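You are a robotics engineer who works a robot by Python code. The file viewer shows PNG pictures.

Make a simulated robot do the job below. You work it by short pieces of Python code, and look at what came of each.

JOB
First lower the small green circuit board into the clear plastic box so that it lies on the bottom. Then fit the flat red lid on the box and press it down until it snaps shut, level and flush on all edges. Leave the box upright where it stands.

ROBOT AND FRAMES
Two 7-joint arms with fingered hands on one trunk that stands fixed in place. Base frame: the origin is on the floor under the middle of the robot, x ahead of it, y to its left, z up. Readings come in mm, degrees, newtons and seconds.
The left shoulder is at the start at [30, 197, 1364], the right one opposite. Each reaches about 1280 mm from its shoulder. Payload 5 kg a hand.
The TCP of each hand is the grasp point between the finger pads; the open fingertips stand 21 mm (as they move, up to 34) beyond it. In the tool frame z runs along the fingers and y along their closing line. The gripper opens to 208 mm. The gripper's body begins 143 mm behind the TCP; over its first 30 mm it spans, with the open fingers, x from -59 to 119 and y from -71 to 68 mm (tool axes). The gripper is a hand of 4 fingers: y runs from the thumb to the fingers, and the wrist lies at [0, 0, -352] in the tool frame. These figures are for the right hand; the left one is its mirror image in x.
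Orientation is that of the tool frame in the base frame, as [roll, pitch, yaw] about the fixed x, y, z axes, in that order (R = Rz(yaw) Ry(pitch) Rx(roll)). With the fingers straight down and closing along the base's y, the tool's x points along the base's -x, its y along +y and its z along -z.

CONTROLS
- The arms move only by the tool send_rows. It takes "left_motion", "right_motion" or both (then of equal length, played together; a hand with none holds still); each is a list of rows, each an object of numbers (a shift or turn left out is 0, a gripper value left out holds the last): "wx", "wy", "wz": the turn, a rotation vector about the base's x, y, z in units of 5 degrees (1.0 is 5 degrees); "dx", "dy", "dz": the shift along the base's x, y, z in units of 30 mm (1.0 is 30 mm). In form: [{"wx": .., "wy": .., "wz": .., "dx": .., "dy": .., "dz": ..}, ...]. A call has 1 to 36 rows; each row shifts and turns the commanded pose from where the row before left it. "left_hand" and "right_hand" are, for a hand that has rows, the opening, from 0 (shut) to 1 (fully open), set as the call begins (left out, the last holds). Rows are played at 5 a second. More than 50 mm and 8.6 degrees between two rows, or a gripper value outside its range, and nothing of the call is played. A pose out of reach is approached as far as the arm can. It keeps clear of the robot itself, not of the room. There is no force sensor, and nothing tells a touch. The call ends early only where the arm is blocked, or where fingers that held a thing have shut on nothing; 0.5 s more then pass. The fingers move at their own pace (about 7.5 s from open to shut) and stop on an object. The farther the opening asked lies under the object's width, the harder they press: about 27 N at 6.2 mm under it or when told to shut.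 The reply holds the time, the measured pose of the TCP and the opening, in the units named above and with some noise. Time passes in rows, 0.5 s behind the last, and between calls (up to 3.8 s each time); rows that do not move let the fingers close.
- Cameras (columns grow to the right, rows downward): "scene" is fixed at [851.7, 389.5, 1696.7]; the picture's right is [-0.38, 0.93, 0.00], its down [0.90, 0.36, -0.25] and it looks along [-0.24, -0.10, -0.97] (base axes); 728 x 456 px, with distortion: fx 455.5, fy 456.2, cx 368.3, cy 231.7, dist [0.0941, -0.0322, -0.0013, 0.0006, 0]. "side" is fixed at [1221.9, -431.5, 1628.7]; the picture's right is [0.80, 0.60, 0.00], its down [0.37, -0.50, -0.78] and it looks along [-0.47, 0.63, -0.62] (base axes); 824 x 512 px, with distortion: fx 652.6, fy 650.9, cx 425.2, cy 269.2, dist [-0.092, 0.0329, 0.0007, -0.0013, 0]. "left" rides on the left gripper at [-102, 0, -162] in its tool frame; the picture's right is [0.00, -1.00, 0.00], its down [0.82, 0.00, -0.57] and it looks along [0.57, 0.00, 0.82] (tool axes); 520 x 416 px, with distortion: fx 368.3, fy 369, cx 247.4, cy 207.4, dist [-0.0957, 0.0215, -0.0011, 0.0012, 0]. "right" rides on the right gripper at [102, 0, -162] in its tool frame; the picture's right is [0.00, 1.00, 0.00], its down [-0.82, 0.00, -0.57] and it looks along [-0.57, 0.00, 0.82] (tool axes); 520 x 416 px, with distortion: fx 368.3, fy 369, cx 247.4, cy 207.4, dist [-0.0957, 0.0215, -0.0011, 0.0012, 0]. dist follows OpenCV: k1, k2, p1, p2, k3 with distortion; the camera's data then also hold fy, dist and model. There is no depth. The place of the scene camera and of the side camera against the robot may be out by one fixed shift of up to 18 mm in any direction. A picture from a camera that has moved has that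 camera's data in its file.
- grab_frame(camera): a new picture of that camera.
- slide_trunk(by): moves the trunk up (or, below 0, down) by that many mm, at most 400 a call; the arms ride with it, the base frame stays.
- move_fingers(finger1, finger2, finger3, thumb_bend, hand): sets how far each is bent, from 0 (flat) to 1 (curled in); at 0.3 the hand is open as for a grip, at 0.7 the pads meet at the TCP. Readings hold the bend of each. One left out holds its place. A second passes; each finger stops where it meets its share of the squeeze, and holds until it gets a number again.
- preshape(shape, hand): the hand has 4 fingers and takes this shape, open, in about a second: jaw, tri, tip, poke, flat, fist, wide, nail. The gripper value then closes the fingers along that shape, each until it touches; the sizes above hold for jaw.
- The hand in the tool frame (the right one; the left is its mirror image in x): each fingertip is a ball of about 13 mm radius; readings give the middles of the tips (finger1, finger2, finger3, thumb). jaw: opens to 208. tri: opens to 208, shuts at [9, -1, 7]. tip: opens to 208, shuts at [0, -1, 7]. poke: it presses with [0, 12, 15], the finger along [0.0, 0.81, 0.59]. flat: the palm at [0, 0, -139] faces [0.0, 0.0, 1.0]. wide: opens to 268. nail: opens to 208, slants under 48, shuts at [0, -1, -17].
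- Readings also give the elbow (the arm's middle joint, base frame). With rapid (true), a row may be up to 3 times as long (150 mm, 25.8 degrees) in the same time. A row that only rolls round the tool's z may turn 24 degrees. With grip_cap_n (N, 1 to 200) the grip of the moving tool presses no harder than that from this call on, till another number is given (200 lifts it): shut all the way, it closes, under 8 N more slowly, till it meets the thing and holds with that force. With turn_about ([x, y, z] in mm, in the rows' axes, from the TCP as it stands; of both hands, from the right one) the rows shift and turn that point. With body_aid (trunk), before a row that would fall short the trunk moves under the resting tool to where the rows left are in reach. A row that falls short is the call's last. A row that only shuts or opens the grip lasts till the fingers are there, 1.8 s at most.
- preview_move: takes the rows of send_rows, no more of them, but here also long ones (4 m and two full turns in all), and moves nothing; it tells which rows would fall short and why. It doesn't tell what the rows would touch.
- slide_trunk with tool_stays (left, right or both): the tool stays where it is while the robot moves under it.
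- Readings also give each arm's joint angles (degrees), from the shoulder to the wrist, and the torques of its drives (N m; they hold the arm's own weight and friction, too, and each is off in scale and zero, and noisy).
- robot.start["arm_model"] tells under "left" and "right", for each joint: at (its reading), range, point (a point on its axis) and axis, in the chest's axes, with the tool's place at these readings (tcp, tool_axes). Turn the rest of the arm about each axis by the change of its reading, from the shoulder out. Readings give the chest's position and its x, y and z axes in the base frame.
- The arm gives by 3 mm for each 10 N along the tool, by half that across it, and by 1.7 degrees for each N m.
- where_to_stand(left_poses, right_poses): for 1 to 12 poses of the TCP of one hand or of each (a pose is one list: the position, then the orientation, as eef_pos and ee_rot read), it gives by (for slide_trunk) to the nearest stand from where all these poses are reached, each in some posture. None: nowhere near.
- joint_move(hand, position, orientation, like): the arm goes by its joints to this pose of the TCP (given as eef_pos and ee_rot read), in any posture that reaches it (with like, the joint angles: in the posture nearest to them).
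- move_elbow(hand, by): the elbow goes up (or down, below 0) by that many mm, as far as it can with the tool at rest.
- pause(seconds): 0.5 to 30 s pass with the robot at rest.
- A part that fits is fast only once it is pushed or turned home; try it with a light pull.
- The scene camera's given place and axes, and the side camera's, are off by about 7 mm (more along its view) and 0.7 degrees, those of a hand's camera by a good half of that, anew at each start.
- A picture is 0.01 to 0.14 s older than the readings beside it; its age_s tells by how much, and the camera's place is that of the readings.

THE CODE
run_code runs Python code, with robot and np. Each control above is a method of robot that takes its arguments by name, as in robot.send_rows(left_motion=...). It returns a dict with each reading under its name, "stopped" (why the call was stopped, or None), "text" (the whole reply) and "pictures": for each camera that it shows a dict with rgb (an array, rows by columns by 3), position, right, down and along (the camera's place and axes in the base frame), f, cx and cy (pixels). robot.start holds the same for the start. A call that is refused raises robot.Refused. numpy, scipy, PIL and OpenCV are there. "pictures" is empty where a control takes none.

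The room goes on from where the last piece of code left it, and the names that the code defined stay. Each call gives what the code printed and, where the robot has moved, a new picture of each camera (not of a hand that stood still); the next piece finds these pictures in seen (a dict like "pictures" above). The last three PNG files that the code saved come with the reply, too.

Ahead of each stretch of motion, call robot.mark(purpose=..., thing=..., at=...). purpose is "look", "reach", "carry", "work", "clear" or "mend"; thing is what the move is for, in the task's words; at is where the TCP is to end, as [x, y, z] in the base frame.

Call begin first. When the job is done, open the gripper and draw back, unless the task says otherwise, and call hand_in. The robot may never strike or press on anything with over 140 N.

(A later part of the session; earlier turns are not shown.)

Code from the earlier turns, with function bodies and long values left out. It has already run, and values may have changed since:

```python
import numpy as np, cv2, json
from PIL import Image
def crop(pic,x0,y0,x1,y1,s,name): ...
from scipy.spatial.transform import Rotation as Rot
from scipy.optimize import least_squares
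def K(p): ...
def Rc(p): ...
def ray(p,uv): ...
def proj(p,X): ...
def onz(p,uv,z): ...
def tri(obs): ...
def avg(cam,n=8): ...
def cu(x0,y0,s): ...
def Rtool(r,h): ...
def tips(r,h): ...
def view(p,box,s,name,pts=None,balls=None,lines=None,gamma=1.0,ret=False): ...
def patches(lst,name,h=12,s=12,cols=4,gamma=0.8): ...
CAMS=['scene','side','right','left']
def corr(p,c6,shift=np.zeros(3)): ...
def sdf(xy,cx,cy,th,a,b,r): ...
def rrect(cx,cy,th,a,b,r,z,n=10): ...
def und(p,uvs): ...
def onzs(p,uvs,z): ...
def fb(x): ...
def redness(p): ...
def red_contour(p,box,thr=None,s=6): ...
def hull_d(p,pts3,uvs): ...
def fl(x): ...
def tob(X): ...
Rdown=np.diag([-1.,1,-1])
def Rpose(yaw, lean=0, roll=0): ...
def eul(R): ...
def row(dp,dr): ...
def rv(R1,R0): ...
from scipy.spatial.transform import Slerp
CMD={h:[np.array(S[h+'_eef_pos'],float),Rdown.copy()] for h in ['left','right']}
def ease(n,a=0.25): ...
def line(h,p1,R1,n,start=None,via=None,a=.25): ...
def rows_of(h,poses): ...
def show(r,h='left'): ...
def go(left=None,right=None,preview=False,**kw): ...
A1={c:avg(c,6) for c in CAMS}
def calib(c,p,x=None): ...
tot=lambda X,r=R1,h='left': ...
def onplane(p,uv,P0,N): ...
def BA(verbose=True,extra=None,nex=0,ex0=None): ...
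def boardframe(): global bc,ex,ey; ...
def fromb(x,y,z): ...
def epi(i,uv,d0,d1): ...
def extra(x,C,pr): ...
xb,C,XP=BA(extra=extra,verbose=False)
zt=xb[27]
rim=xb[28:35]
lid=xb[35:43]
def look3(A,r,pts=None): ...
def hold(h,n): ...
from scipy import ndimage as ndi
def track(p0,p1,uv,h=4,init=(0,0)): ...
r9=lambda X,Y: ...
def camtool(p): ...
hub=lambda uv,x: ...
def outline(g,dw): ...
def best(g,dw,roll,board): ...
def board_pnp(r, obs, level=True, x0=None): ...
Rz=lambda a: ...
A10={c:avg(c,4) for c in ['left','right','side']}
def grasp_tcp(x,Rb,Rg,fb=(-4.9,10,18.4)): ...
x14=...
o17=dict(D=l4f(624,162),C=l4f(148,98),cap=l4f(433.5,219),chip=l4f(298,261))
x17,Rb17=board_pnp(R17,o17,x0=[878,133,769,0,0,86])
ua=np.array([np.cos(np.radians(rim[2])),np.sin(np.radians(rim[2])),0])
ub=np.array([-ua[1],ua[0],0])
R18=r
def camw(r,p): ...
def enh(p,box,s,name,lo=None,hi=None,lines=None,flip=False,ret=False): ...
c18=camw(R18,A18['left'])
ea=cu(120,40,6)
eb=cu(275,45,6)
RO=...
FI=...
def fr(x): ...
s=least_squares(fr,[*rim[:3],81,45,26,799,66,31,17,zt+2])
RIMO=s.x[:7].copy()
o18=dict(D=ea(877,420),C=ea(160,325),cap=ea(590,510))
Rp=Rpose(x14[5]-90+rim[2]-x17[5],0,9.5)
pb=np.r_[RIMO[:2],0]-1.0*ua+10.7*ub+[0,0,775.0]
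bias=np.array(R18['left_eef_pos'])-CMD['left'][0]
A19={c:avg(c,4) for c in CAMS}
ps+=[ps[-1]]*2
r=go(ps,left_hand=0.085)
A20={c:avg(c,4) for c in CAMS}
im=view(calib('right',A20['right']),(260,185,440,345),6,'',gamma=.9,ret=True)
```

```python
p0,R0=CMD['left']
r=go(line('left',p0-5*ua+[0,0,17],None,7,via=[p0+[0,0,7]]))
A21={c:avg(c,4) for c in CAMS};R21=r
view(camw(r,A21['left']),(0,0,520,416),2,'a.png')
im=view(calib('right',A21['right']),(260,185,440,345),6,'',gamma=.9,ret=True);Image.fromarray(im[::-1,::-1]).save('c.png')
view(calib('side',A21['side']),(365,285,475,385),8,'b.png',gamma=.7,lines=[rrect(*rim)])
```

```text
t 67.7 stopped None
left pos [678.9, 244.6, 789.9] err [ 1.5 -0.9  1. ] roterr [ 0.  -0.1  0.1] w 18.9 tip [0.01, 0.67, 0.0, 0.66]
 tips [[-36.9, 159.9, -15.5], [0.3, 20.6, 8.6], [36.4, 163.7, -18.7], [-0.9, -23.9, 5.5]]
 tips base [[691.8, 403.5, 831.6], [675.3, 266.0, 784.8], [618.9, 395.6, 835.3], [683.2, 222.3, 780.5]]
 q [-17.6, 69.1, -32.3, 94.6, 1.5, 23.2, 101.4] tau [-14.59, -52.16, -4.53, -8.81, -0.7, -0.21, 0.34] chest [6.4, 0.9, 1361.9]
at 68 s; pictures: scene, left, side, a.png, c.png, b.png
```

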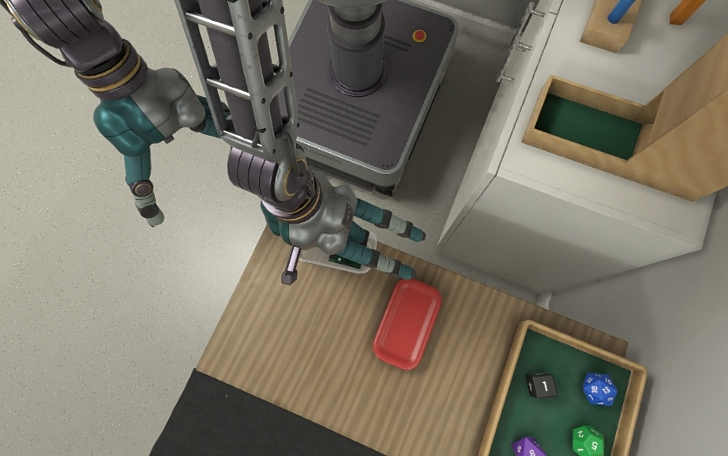

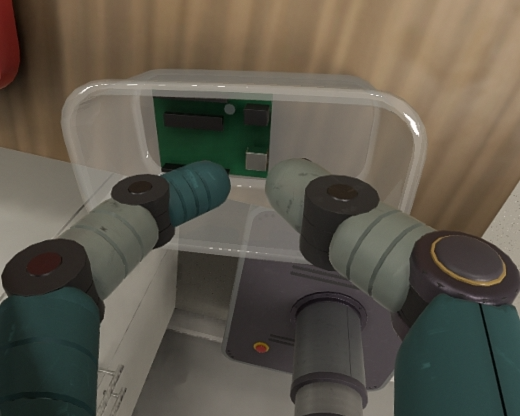

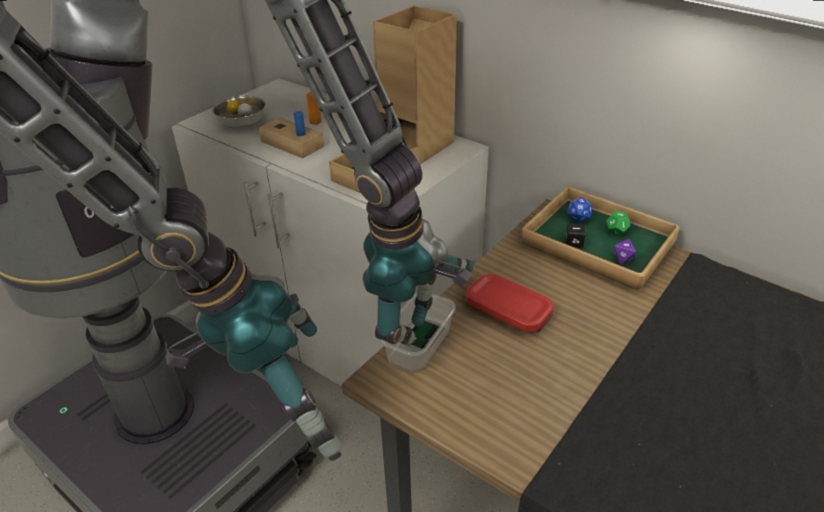

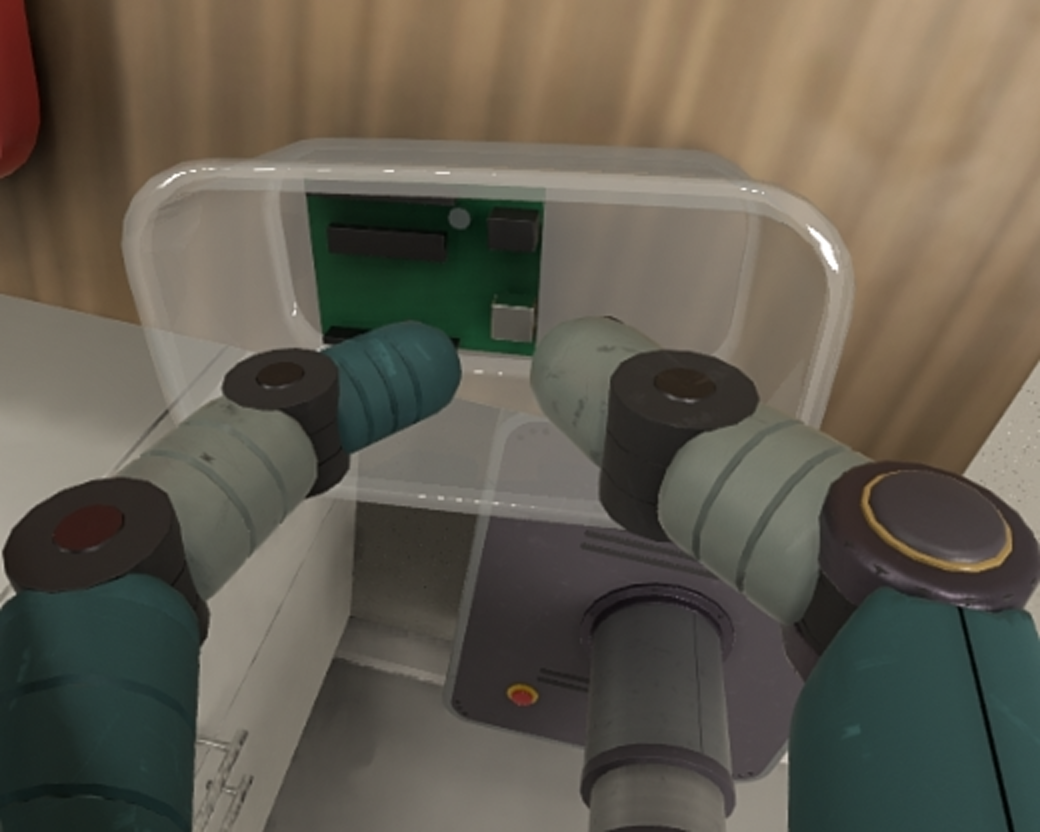

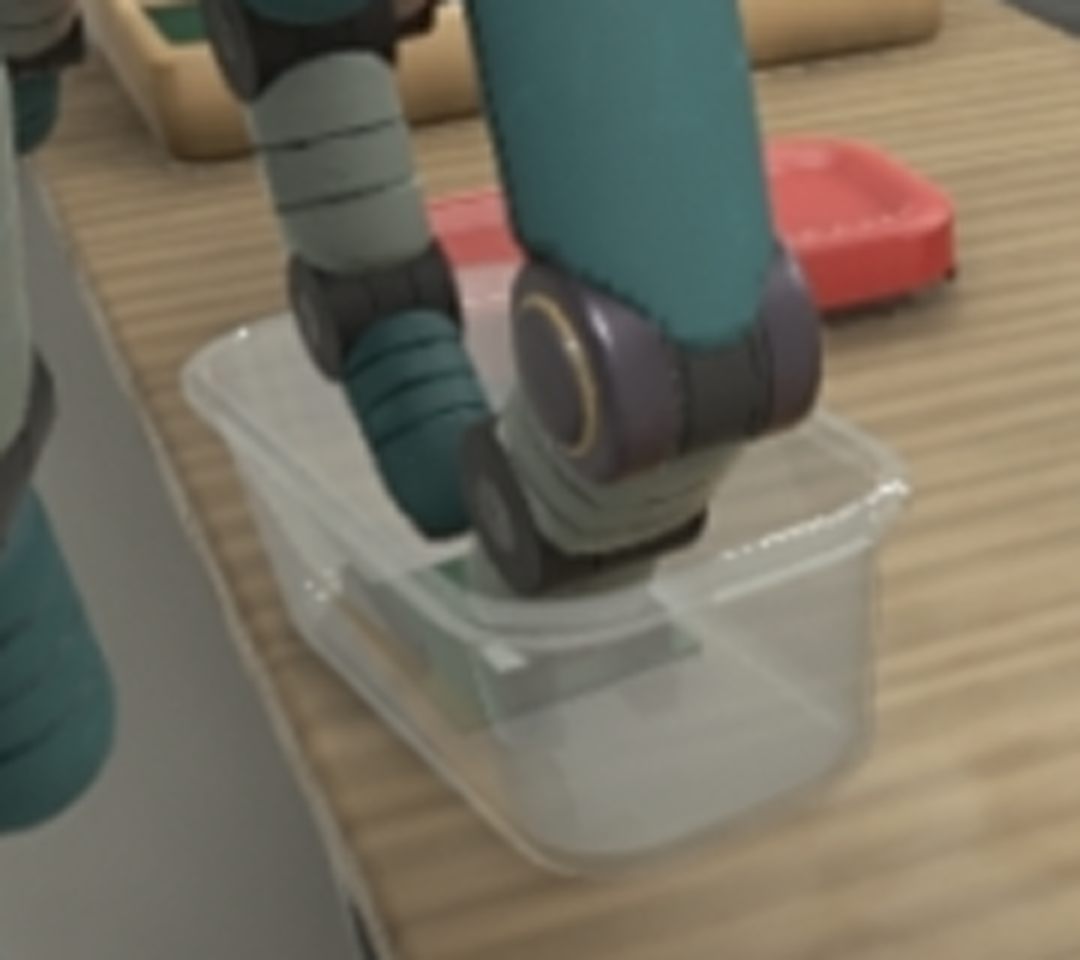

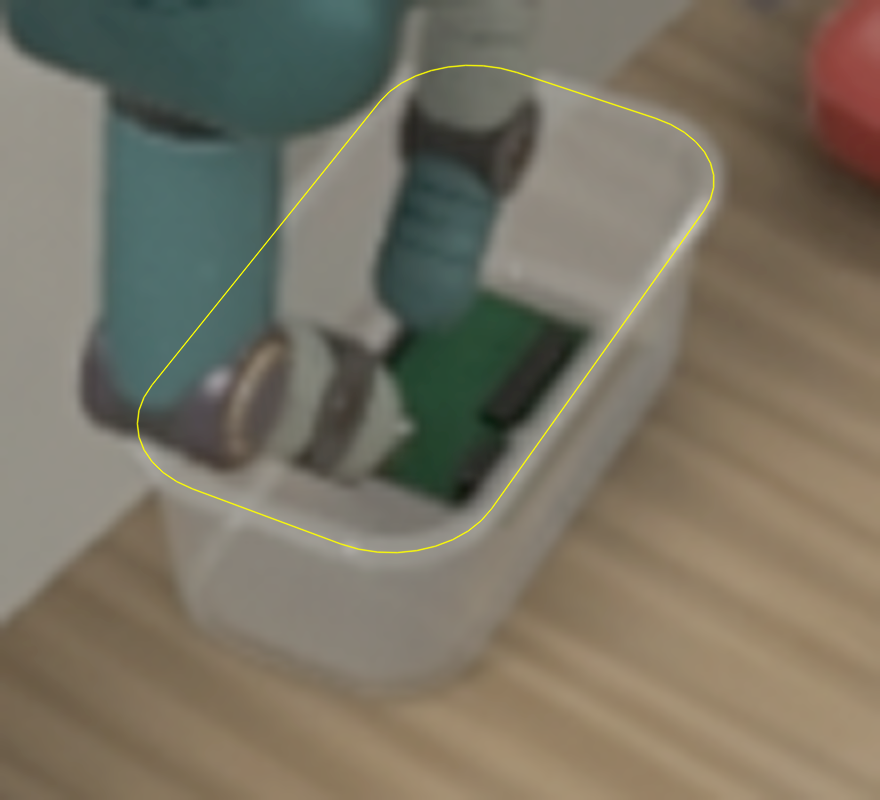

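```python
l2=cu(0,0,2)
x21,Rb21=board_pnp(R21,dict(cap=l2(459,218),chip=l2(386,245),usb=l2(512,323),D=l2(546,187)),x0=[684,275,744,0,0,99.6])
Rl=Rpose(lid[2],0,0)
pl=np.array([lid[0],lid[1],767.5])
robot.mark(purpose='reach',thing='flat red lid',at=[float(v) for v in pl])
p0,R0=CMD['left']
ps=[(p0+[0,0,8],R0),(p0+[0,0,22],R0)]
st=ps[-1];ctrl=[p0+[0,0,100],[720,340,885]];pm=np.array([752,405,862.])
from scipy.special import comb
cp=np.array([st[0]]+ctrl+[pm]);sl=Slerp([0,1],Rot.from_matrix([R0,Rl]))
v=np.array([.8,1,1.1,1.1,1.1,1.1,1.1,1,.8,.55,.25]);ss=np.clip(np.cumsum(v)/v.sum(),0,1)
ps+=[(sum(comb(3,k)*s**k*(1-s)**(3-k)*cp[k] for k in range(4)),sl(s).as_matrix()) for s in ss]
r=go(ps)
r=robot.preshape(shape='jaw',hand='left');show(r)
A22={c:avg(c,6) for c in CAMS};R22=r
r=go(line('left',pl+[0,0,34],Rl,10,via=[pl+[0,0,70]]),left_hand=0.60)
A23={c:avg(c,6) for c in CAMS};R23=r
L=[rrect(*lid[:6],lid[6]),rrect(*lid[:6],lid[7])]
view(camw(r,A23['left']),(0,0,520,416),2,'a.png',lines=L)
im=view(calib('right',A23['right']),(250,185,440,385),5,'',gamma=.9,ret=True);Image.fromarray(im[::-1,::-1]).save('c.png')
view(calib('scene',A23['scene']),(280,205,390,285),8,'b.png',gamma=.8,lines=[rrect(*rim)])
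```

```text
board [685.6 274.6 745.7   0.   -0.   97.9] res [-0.1  0.5  0.1 -0.4  0.2  0.1 -0.1 -0.2]
finger,thumb,f3 in board [array([-7. , 11.4, 39.1]), array([-51.4,   9.5,  34.9]), array([129.1,  49.5,  89.5])]
t 71.5 stopped None
left pos [753.5, 404.6, 862.6] err [ 1.5 -0.4  0.6] roterr [-0.  -0.   0.4] w 19.0 tip [0.0, 0.67, 0.0, 0.66]
 tips [[-36.9, 163.8, -19.1], [0.3, 20.6, 8.6], [36.4, 163.7, -18.7], [-0.9, -23.9, 5.5]]
 tips base [[789.3, 568.7, 881.7], [753.1, 425.2, 854.0], [716.0, 568.0, 881.3], [754.6, 380.7, 857.1]]
 q [5.5, 58.4, -21.4, 80.4, -1.8, 37.0, 75.6] tau [-15.37, -57.22, 0.84, -12.92, -0.43, -0.45, 0.61] chest [6.7, 1.1, 1360.5]
t 72.4 stopped None
left pos [753.5, 404.7, 862.4] err [ 1.5 -0.3  0.4] roterr [-0.  -0.   0.4] w 195.8 jaw [0.3, 0.31, 0.29, 0.33]
 tips [[-37.3, 116.9, 8.4], [-0.1, 113.8, 9.1], [37.2, 118.2, 8.0], [-0.2, -114.0, 8.0]]
 tips base [[790.0, 521.9, 854.0], [752.8, 518.5, 853.3], [715.5, 522.6, 854.4], [754.5, 290.7, 854.4]]
 q [5.6, 58.4, -21.3, 80.3, -1.8, 37.0, 75.5] tau [-17.06, -59.09, 2.38, -12.99, -0.45, -0.4, 0.47] chest [6.8, 1.2, 1360.5]
t 74.9 stopped None
left pos [769.4, 439.9, 802.6] err [-0.3 -1.4  1.1] roterr [-0.  -0.   0.4] w 125.3 jaw [0.46, 0.46, 0.46, 0.46]
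 tips [[-37.5, 73.7, 7.8], [0.5, 74.8, 7.4], [36.6, 75.0, 8.1], [0.1, -77.8, 6.4]]
 tips base [[806.4, 513.9, 794.8], [768.4, 514.7, 795.2], [732.3, 514.6, 794.5], [769.8, 362.1, 796.2]]
 q [10.8, 65.6, -20.2, 71.0, -1.0, 38.0, 72.8] tau [-16.15, -62.62, 2.1, -12.87, -0.32, -0.33, 0.24] chest [6.9, 1.3, 1360.5]
at 75 s; pictures: scene, left, side, a.png, c.png, b.png
```

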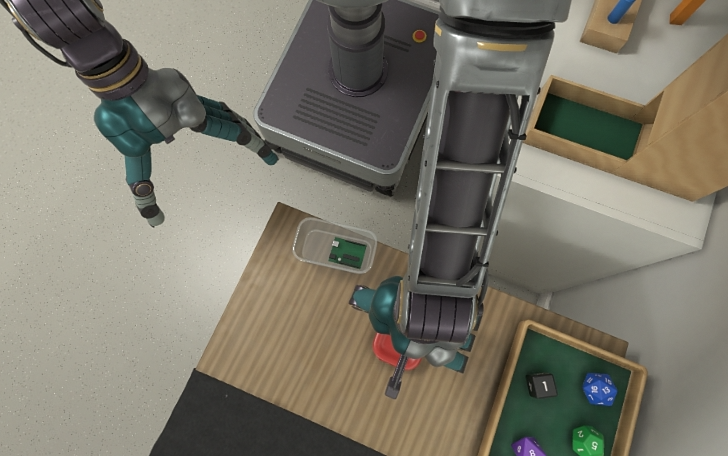

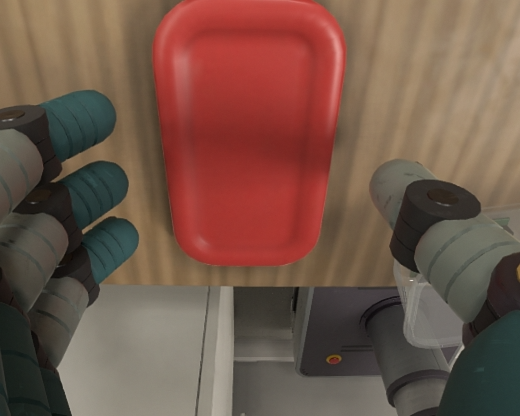

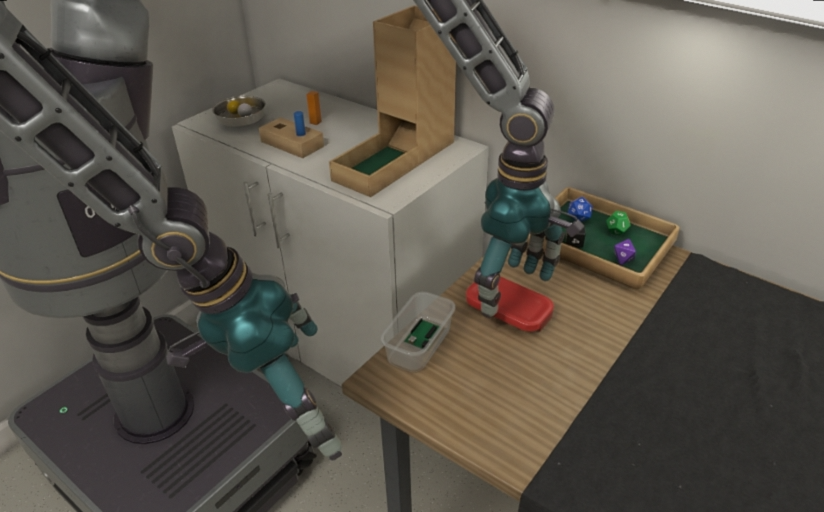

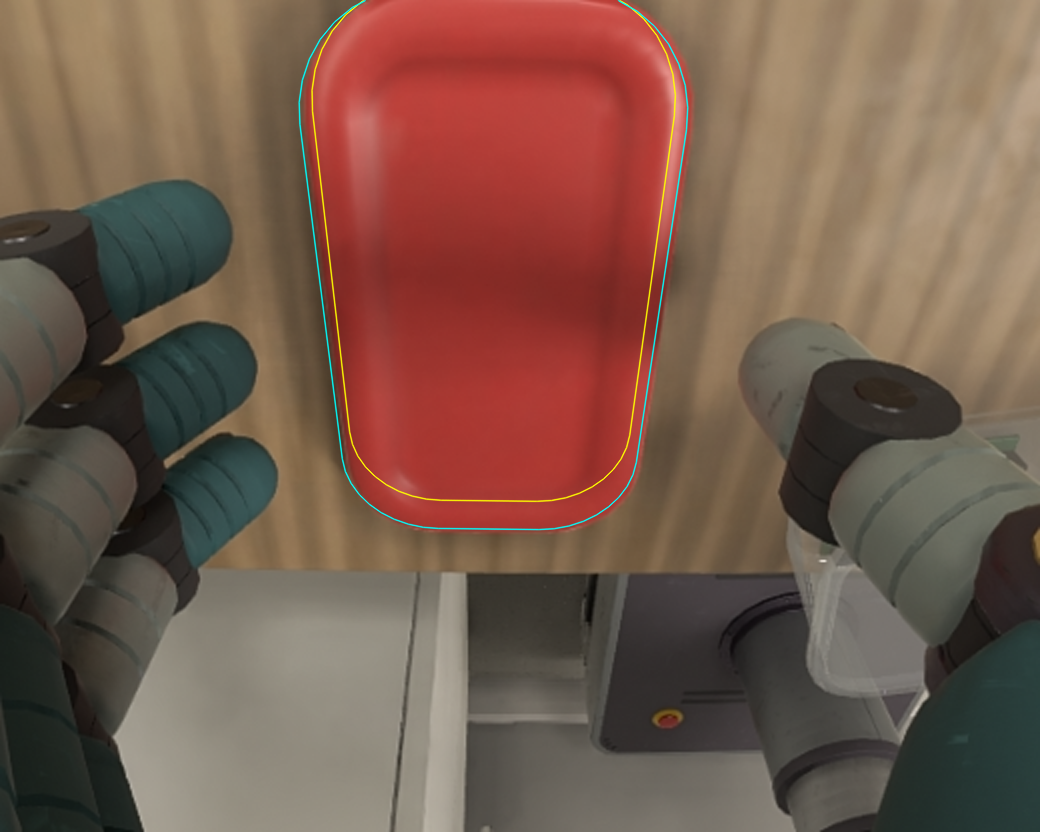

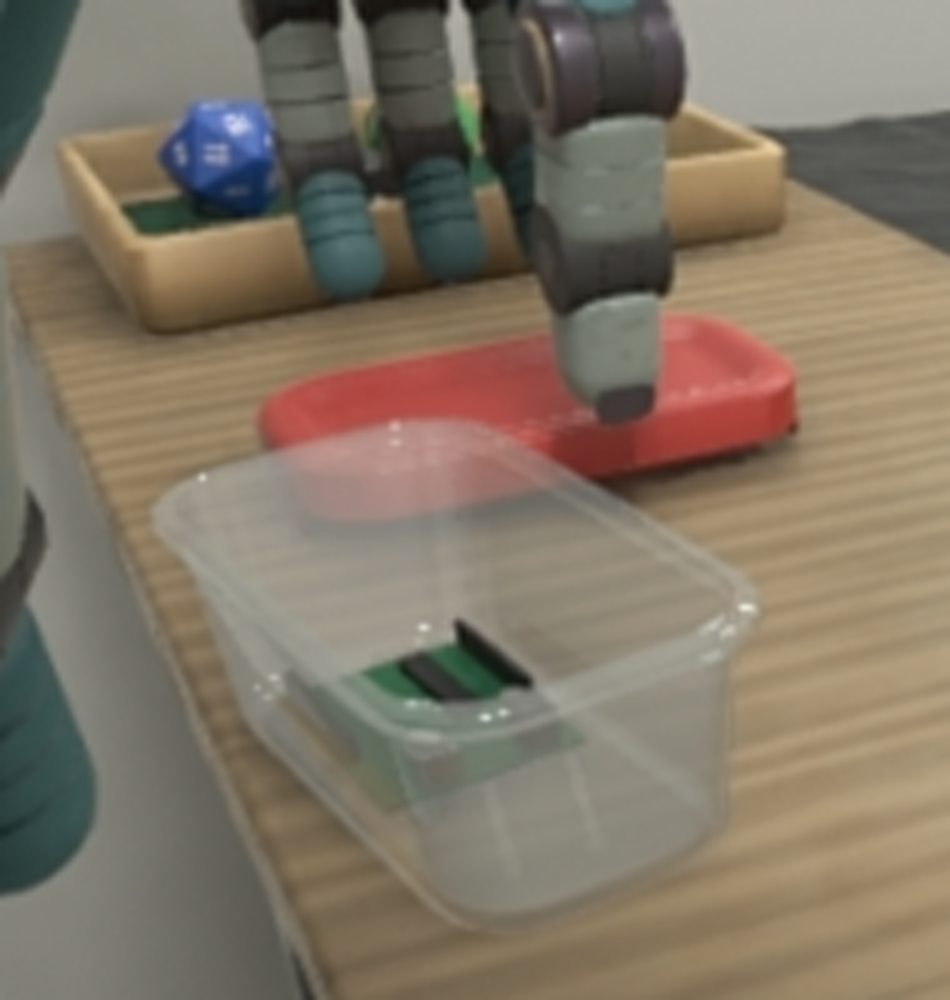

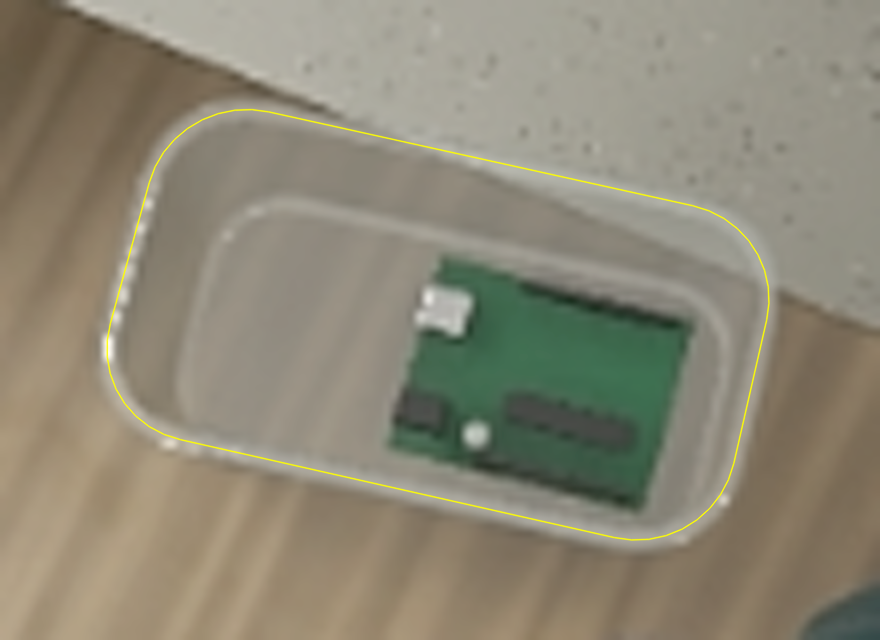

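```python
def lidmodel(a,b,r,h,rho):
    P=[rrect(0,0,0,a,b,r,0)[:-1]]
    for t in np.radians([0,30,60,90]):
        i=rho*(1-np.cos(t));P.append(rrect(0,0,0,a-i,b-i,r-i,h-rho+rho*np.sin(t))[:-1])
    return np.vstack(P)
def place(M,x): return M@Rot.from_euler('xyz',x[3:6],degrees=True).as_matrix().T+x[:3]
def refine_edge(p,pts,nrm,L=3.5):
    im=p['rgb'].astype(float);t=np.linspace(-L,L,29);out=[]
    for q,n in zip(pts,nrm):
        xy=q+np.outer(t,n);pr=np.array([ndi.map_coordinates(im[...,c],[xy[:,1],xy[:,0]],order=1,mode='nearest') for c in range(3)]).T
        a_,b_=pr[:4].mean(0),pr[-4:].mean(0);w=np.clip((pr-a_)@(b_-a_)/((b_-a_)@(b_-a_)+1e-6),0,1)
        out.append(q+n*(L-np.trapezoid(w,t) if hasattr(np,'trapezoid') else L-np.trapz(w,t)))
    return np.array(out)
def red_edge(p,box,thr=0.27,step=12,s=6):
    x0,y0,x1,y1=box;Rd=redness(p)
    R=cv2.resize(Rd[y0:y1,x0:x1],None,fx=s,fy=s,interpolation=cv2.INTER_CUBIC)
    cs,_=cv2.findContours((R>thr).astype(np.uint8),cv2.RETR_EXTERNAL,cv2.CHAIN_APPROX_NONE)
    big=max(cv2.contourArea(c) for c in cs);o=[]
    for c in cs:
        if cv2.contourArea(c)<0.03*big: continue
        c=c[:,0].astype(float);T=np.roll(c,-10,0)-np.roll(c,10,0);N=np.c_[T[:,1],-T[:,0]];N/=np.linalg.norm(N,axis=1)[:,None]+1e-9
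        k=(c[:,0]>4*s)&(c[:,1]>4*s)&(c[:,0]<R.shape[1]-4*s)&(c[:,1]<R.shape[0]-4*s)
        o.append(refine_edge(p,((c[k]+.5)/s-.5+[x0,y0])[::step],N[k][::step],2.5))
    return np.vstack(o)
c22=camw(R22,A22['left']);c23=camw(R23,A23['left'])
E={'sc':(C['sc0'],red_edge(C['sc0'],(360,268,455,380))),'sd':(C['sd0'],red_edge(C['sd0'],(455,265,565,345))),
'l22':(c22,red_edge(c22,(90,0,330,240),step=24)),'l23':(c23,red_edge(c23,(140,0,360,280),step=24)),'r':(C['r2'],red_edge(C['r2'],(270,275,400,330)))}
E['sd']=(E['sd'][0],np.array([q for q in E['sd'][1] if not(q[0]>536 and q[1]>312)]))
E['r']=(E['r'][0],np.array([q for q in E['r'][1] if (q[0]<320 or q[1]>303) and not(q[0]<285 and q[1]<303)]))
def fl2(x,pr=False):
    M=place(lidmodel(*x[4:9]),np.r_[x[:3],0,0,x[3]]);o=[]
    for j,(k,(p,u)) in enumerate(E.items()):
        e=hull_d(p,M+x[9+3*j:12+3*j],u);o.append(e/.4)
        if pr:print(k,len(e),np.median(e).round(2),np.std(e).round(2),x[9+3*j:12+3*j])
    return np.concatenate(o+[x[9:]/0.35])
s=least_squares(fl2,np.r_[lid[0],lid[1],750.5,0,85,49,31,17,3,np.zeros(15)],loss='cauchy');fl2(s.x,True)
with np.printoptions(precision=2):print(s.x[:9])
LD=s.x[4:9];LP=np.r_[s.x[:3],0,0,s.x[3]]
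view(c22,(90,0,330,240),4,'a.png',lines=[place(rrect(0,0,0,*LD[:3],0),LP),place(rrect(0,0,0,*LD[:3],LD[3]-LD[4]),LP)])
enh(A10['right'],(272,280,330,330),16,'b.png',20,220,flip=True)
```

```text
sc 116 -0.14 0.21 [-0.1  0.1 -0.1]
sd 91 0.06 0.14 [-0.1 -0.1  0.6]
l22 148 -0.01 2.25 [ 1.8 -0.   0.2]
l23 157 0.02 0.18 [ 0.1 -1.3  1.4]
r 85 -0.3 1.81 [-0.1  0.  -0.9]
[770.29 441.16 751.85   0.09  84.61  48.62  30.18  15.24  -0.05]
at 75 s; pictures: a.png, b.png
```

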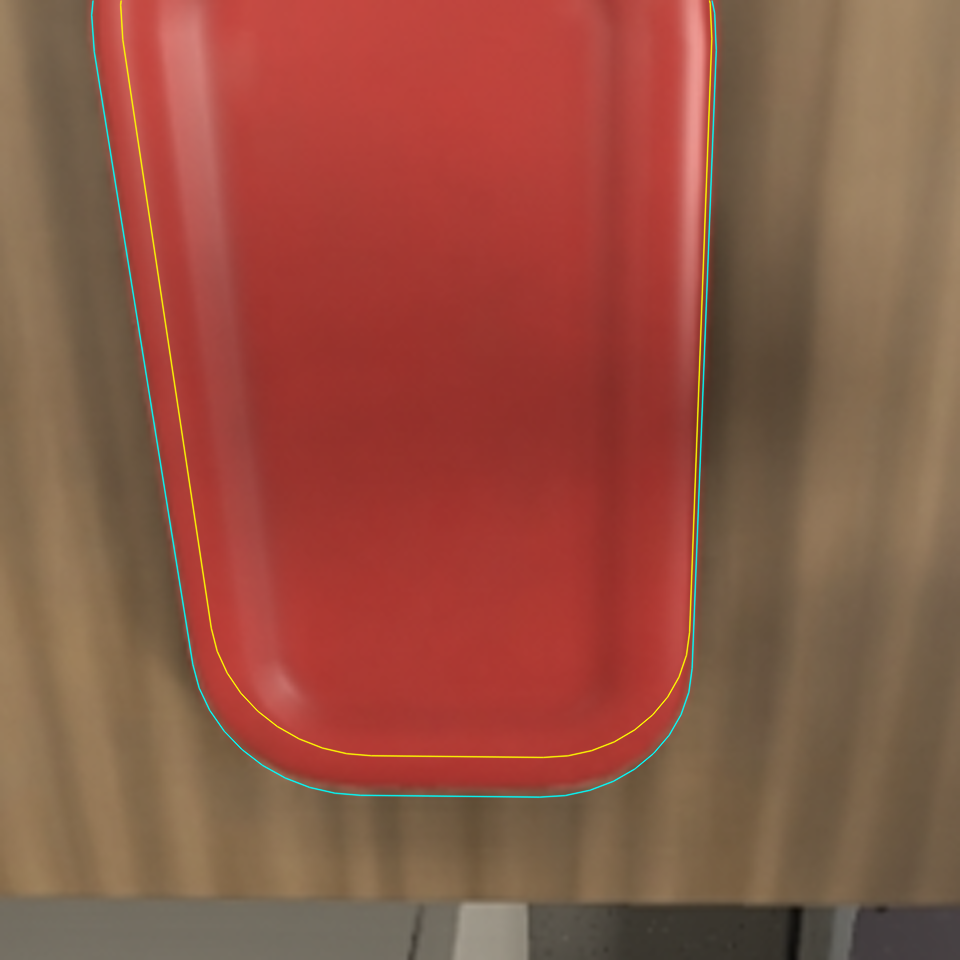

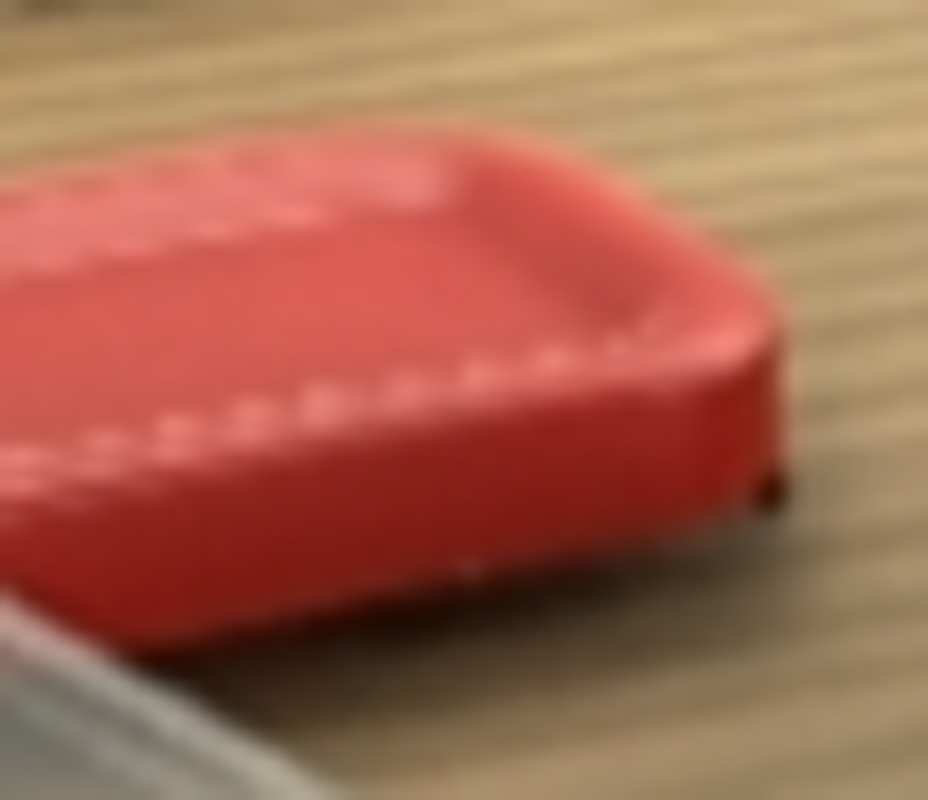

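```python
LD[4]=0.3
pl=np.array([770.2,441.0,765.8])
robot.mark(purpose='reach',thing='flat red lid',at=[770.,441.,767.])
r=go(line('left',pl,Rpose(-0.2,0,0),6,a=.4))
r=go(hold('left',8),left_hand=0.0,grip_cap_n=20)
A24={c:avg(c,4) for c in CAMS};R24=r
view(camw(r,A24['left']),(0,0,520,416),2,'a.png',lines=L)
im=view(calib('right',A24['right']),(265,265,405,365),7,'',gamma=.9,ret=True);Image.fromarray(im[::-1,::-1]).save('c.png')
```

```text
t 76.6 stopped None
left pos [770.3, 439.7, 765.2] err [ 0.1 -1.3 -0.6] roterr [ 0.1 -0.1  0. ] w 124.9 jaw [0.46, 0.46, 0.46, 0.46]
 tips [[-37.5, 73.7, 7.8], [0.5, 74.8, 7.4], [36.6, 75.0, 8.1], [0.1, -77.8, 6.4]]
 tips base [[808.1, 513.3, 757.6], [770.1, 514.5, 757.9], [734.0, 514.8, 757.2], [769.9, 361.9, 758.7]]
 q [12.8, 68.7, -18.4, 68.6, -3.2, 36.8, 73.6] tau [-15.71, -62.48, 2.15, -13.36, -0.39, -0.51, 0.4] chest [6.8, 1.3, 1360.4]
t 79.7 stopped None
left pos [770.7, 439.9, 765.4] err [ 0.5 -1.1 -0.4] roterr [ 0.1 -0.1  0. ] w 91.8 jaw [0.53, 0.53, 0.53, 0.52]
 tips [[-36.6, 57.0, 9.3], [0.0, 56.6, 8.9], [37.1, 56.3, 8.1], [0.1, -63.3, 5.9]]
 tips base [[807.5, 496.8, 756.3], [770.9, 496.5, 756.6], [733.8, 496.3, 757.3], [770.4, 376.6, 759.4]]
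 q [12.8, 68.7, -18.4, 68.6, -3.2, 36.7, 73.6] tau [-15.87, -62.39, 2.72, -14.18, -0.19, -0.52, 0.36] chest [6.9, 1.4, 1360.5]
at 80 s; pictures: scene, left, side, a.png, c.png
```

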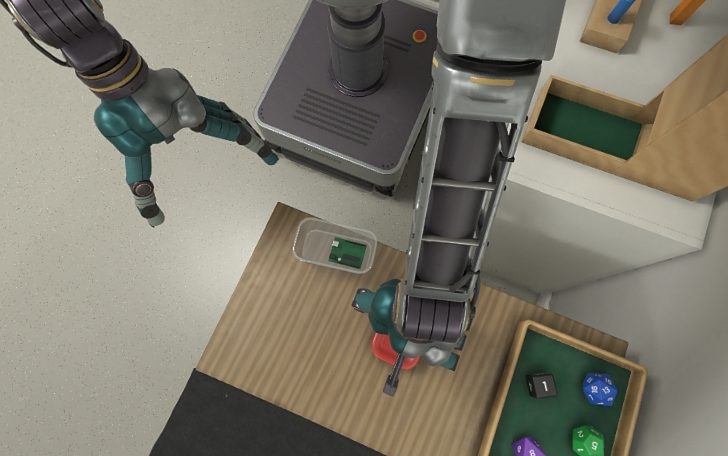

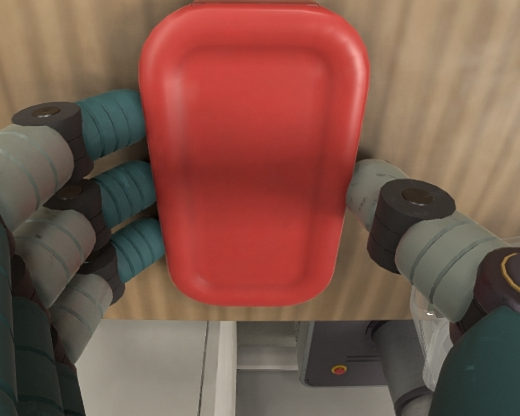

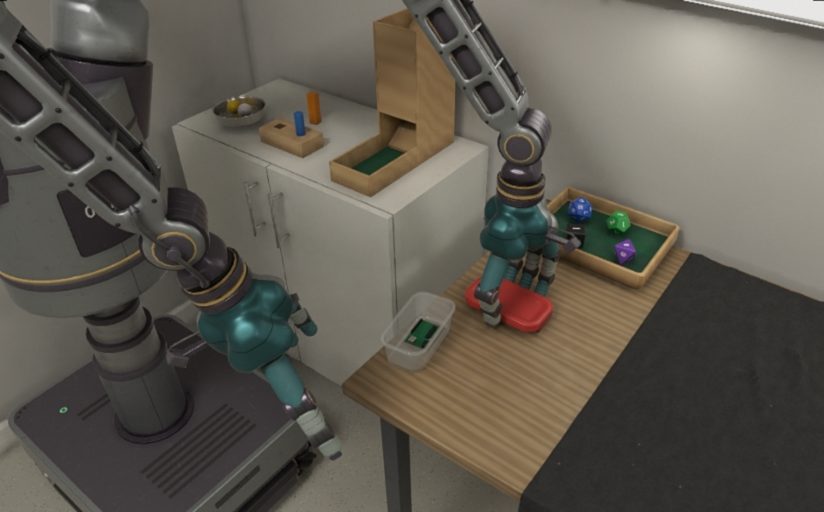

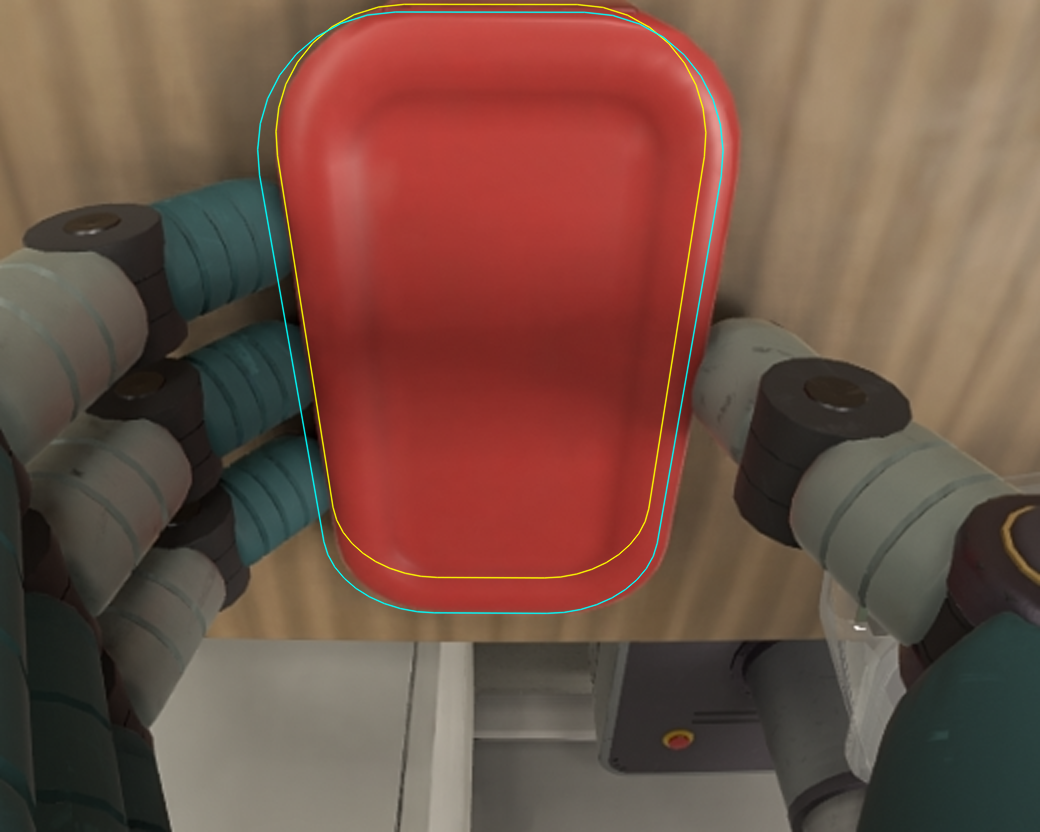

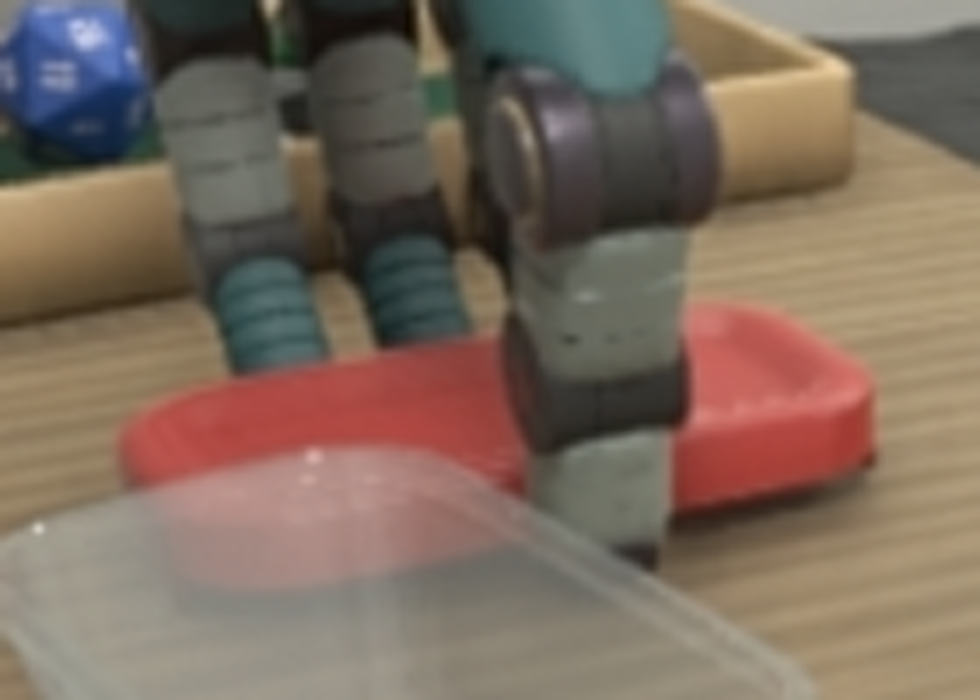

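```python
def dense(R,n):
    d=np.r_[0,np.cumsum(np.linalg.norm(np.diff(R,axis=0),axis=1))];t=np.linspace(0,d[-1],n,endpoint=False)
    P=np.c_[[np.interp(t,d,R[:,i]) for i in range(3)]].T;T=np.roll(P,-1,0)-np.roll(P,1,0);N=np.c_[T[:,1],-T[:,0],0*t];return P,N/np.linalg.norm(N,axis=1)[:,None]
def boxshift(pairs):
    P,N=dense(rrect(*rim),120);t=np.linspace(-6,6,25);G_=(P[:,None]+t[None,:,None]*N[:,None]).reshape(-1,3);c0=np.r_[rim[:2],0]
    def samp(p,X):
        im=p['rgb'].astype(float);F=im[...,2]/(im[...,0]+10);u=proj(p,X);v=ndi.map_coordinates(F,[u[:,1],u[:,0]],order=1).reshape(120,25);v-=v.mean(1)[:,None];return v/(v.std(1)[:,None]+.01)
    T=[samp(a,G_) for a,b in pairs]
    def f(x): 
        X=(G_-c0)@Rz(x[2]).T+c0+[x[0],x[1],0];return np.concatenate([(samp(b,X)-T[i]).ravel() for i,(a,b) in enumerate(pairs)])
    return least_squares(f,[0.1,0.1,0.1],loss='soft_l1',f_scale=.3,diff_step=.05).x
with np.printoptions(precision=2):
    psc=(C['sc0'],calib('scene',A23['scene']));psd=(calib('side',A1['side']),calib('side',A23['side']))
    print(boxshift([psc]),boxshift([psd]));BS=boxshift([psc,psd]);print(BS)
def lid_in_tool(A,r,x0=None,level=None):
    u=red_edge(A['left'],(120,0,390,330),step=20)
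    Rt=Rtool(r,'left');pt=np.array(r['left_eef_pos']);cw=camw(r,A['left']);M=lidmodel(*LD)
    def f(x):
        e=hull_d(cw,place(M,x),u)/.3
        return np.r_[e,x[3:5]/level] if level else e
    s=least_squares(f,x0 if x0 is not None else np.r_[pt[:2],pt[2]-13.5,0,0,0],loss='cauchy');x=s.x
    with np.printoptions(precision=2):print('lid',x,'n',len(u),'mad',np.median(np.abs(s.fun[:len(u)]*.3)).round(2),'in tool',Rt.T@(x[:3]-pt),np.degrees(Rot.from_matrix(Rdown@Rt.T@Rot.from_euler('xyz',x[3:],degrees=True).as_matrix()).as_rotvec()))
    return x
y24=lid_in_tool(A24,R24);y24l=lid_in_tool(A24,R24,level=.01)
```

```text
[0.06 0.75 0.03] [-0.18  0.91 -0.04]
[-0.03  0.81  0.  ]
lid [771.05 437.57 752.    -0.3   -0.08  -0.18] n 225 mad 0.2 in tool [-0.34 -2.35 13.39] [-0.4   0.02  0.02]
lid [771.05 437.57 751.98  -0.    -0.    -0.16] n 225 mad 0.21 in tool [-0.34 -2.35 13.42] [-0.1   0.1   0.04]
at 80 s; pictures: none, as the robot has not moved
```

```python
rim[:2]+=BS[:2];RIMO[:2]+=BS[:2]
bx=np.array([688.0,252.6,0]);byw=99.63
Rb_=Rpose(byw-180,0,0)
off=np.array([-0.34,-2.35,13.4])
ph=bx+[0,0,823.5]-Rb_@off;print(ph)
p0,R0=CMD['left']
ps=[(p0+[0,0,4],R0),(p0+[0,0,13],R0)]
cp=np.array([ps[-1][0],p0+[0,0,125],ph+[10,25,50],ph]);sl=Slerp([0,1],Rot.from_matrix([R0,Rb_]))
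v=np.r_[.7,.9,np.ones(11),.85,.65,.45,.2];ss=np.clip(np.cumsum(v)/v.sum(),0,1)
sm=lambda s:np.clip((s-.03)/.92,0,1)
ps+=[(sum(comb(3,k)*s**k*(1-s)**(3-k)*cp[k] for k in range(4)),sl(3*sm(s)**2-2*sm(s)**3).as_matrix()) for s in ss]
print(np.array([p for p,_ in ps]).round(0).tolist());print(max(np.linalg.norm([q['wx'],q['wy'],q['wz']])*5 for q in rows_of('left',ps)))
go(ps,preview=True)
```

```text
[690.3 253.3 836.9]
[[770.0, 441.0, 770.0], [770.0, 441.0, 779.0], [770.0, 440.0, 794.0], [768.0, 436.0, 811.0], [764.0, 427.0, 828.0], [760.0, 416.0, 841.0], [754.0, 403.0, 852.0], [747.0, 387.0, 860.0], [740.0, 370.0, 866.0], [732.0, 353.0, 869.0], [725.0, 335.0, 870.0], [717.0, 317.0, 869.0], [710.0, 300.0, 867.0], [704.0, 285.0, 862.0], [698.0, 272.0, 856.0], [694.0, 263.0, 849.0], [692.0, 257.0, 843.0], [691.0, 254.0, 839.0], [690.0, 253.0, 837.0]]
8.84265688130703
every row is in reach
left fingertips at the last pose, as now bent (base frame): [[753.0, 226.0, 830.0], [747.0, 262.0, 830.0], [740.0, 298.0, 831.0], [628.0, 242.0, 833.0]]
at 80 s; pictures: scene, side
```

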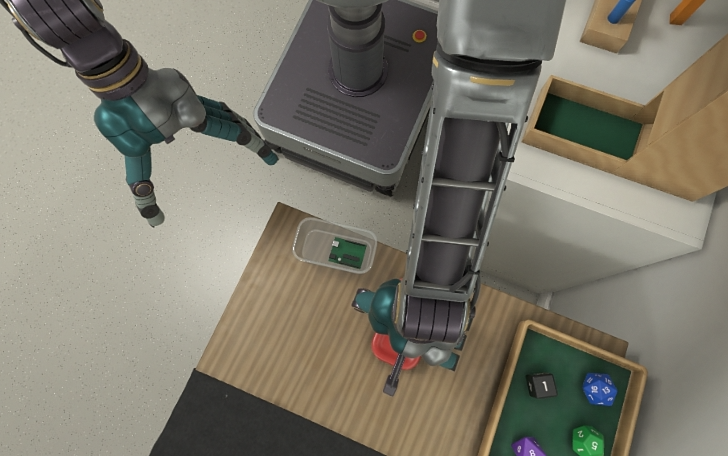

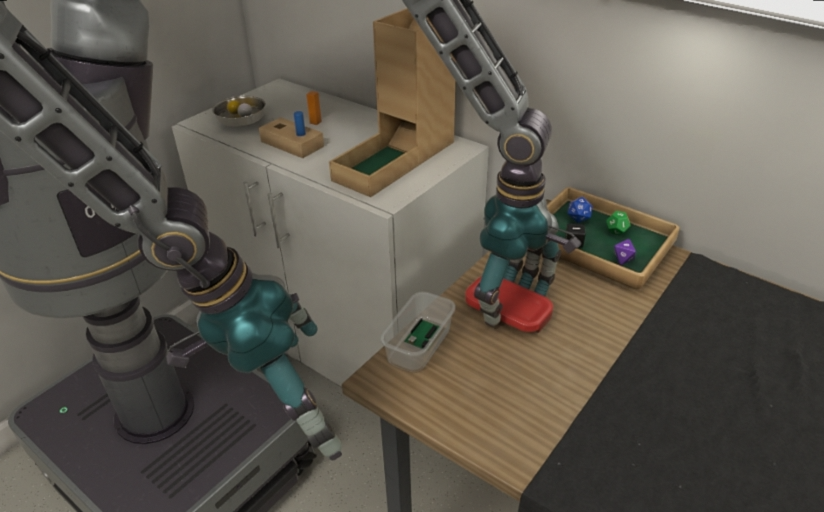

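```python
ps=ps[:2];v=np.r_[.7,.9,np.ones(13),.85,.65,.45,.2];ss=np.clip(np.cumsum(v)/v.sum(),0,1)
ps+=[(sum(comb(3,k)*s**k*(1-s)**(3-k)*cp[k] for k in range(4)),sl(3*sm(s)**2-2*sm(s)**3).as_matrix()) for s in ss]
robot.mark(purpose='carry',thing='flat red lid',at=[float(ph[0]),float(ph[1]),804.])
r=go(ps)
A25={c:avg(c,6) for c in CAMS};R25=r
y25=lid_in_tool(A25,R25,x0=[688,252,823,0,0,-80.4])
def lookbox(A,lines=None):
    im=view(calib('right',A['right']),(265,185,435,345),6,'',gamma=.9,ret=True,lines=lines);Image.fromarray(im[::-1,::-1]).save('c.png')
    view(calib('side',A['side']),(365,270,475,385),8,'b.png',gamma=.7,lines=lines)
    view(calib('scene',A['scene']),(275,200,395,290),8,'a.png',gamma=.8,lines=lines)
lookbox(A25)
```

```text
t 84.5 stopped None
left pos [691.9, 250.6, 838.3] err [ 1.6 -2.7  1.4] roterr [-0.4  0.2  0.5] w 91.4 jaw [0.53, 0.53, 0.53, 0.52]
 tips [[-36.6, 57.0, 9.3], [0.0, 56.6, 8.9], [37.1, 56.3, 8.1], [0.1, -63.3, 5.9]]
 tips base [[754.4, 224.5, 829.0], [747.6, 260.5, 829.1], [740.8, 296.9, 829.6], [629.5, 239.6, 832.7]]
 q [3.9, 56.3, -7.8, 95.9, -28.3, 28.1, 27.1] tau [-14.5, -55.38, 8.78, -10.02, -0.26, -0.61, 0.22] chest [5.6, -0.3, 1360.6]
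lid [689.77 249.79 824.77  -0.68  -0.39 -80.06] n 223 mad 0.25 in tool [-0.33 -2.17 13.54] [-0.39  0.01 -0.16]
at 84 s; pictures: scene, left, side, c.png, b.png, a.png
```

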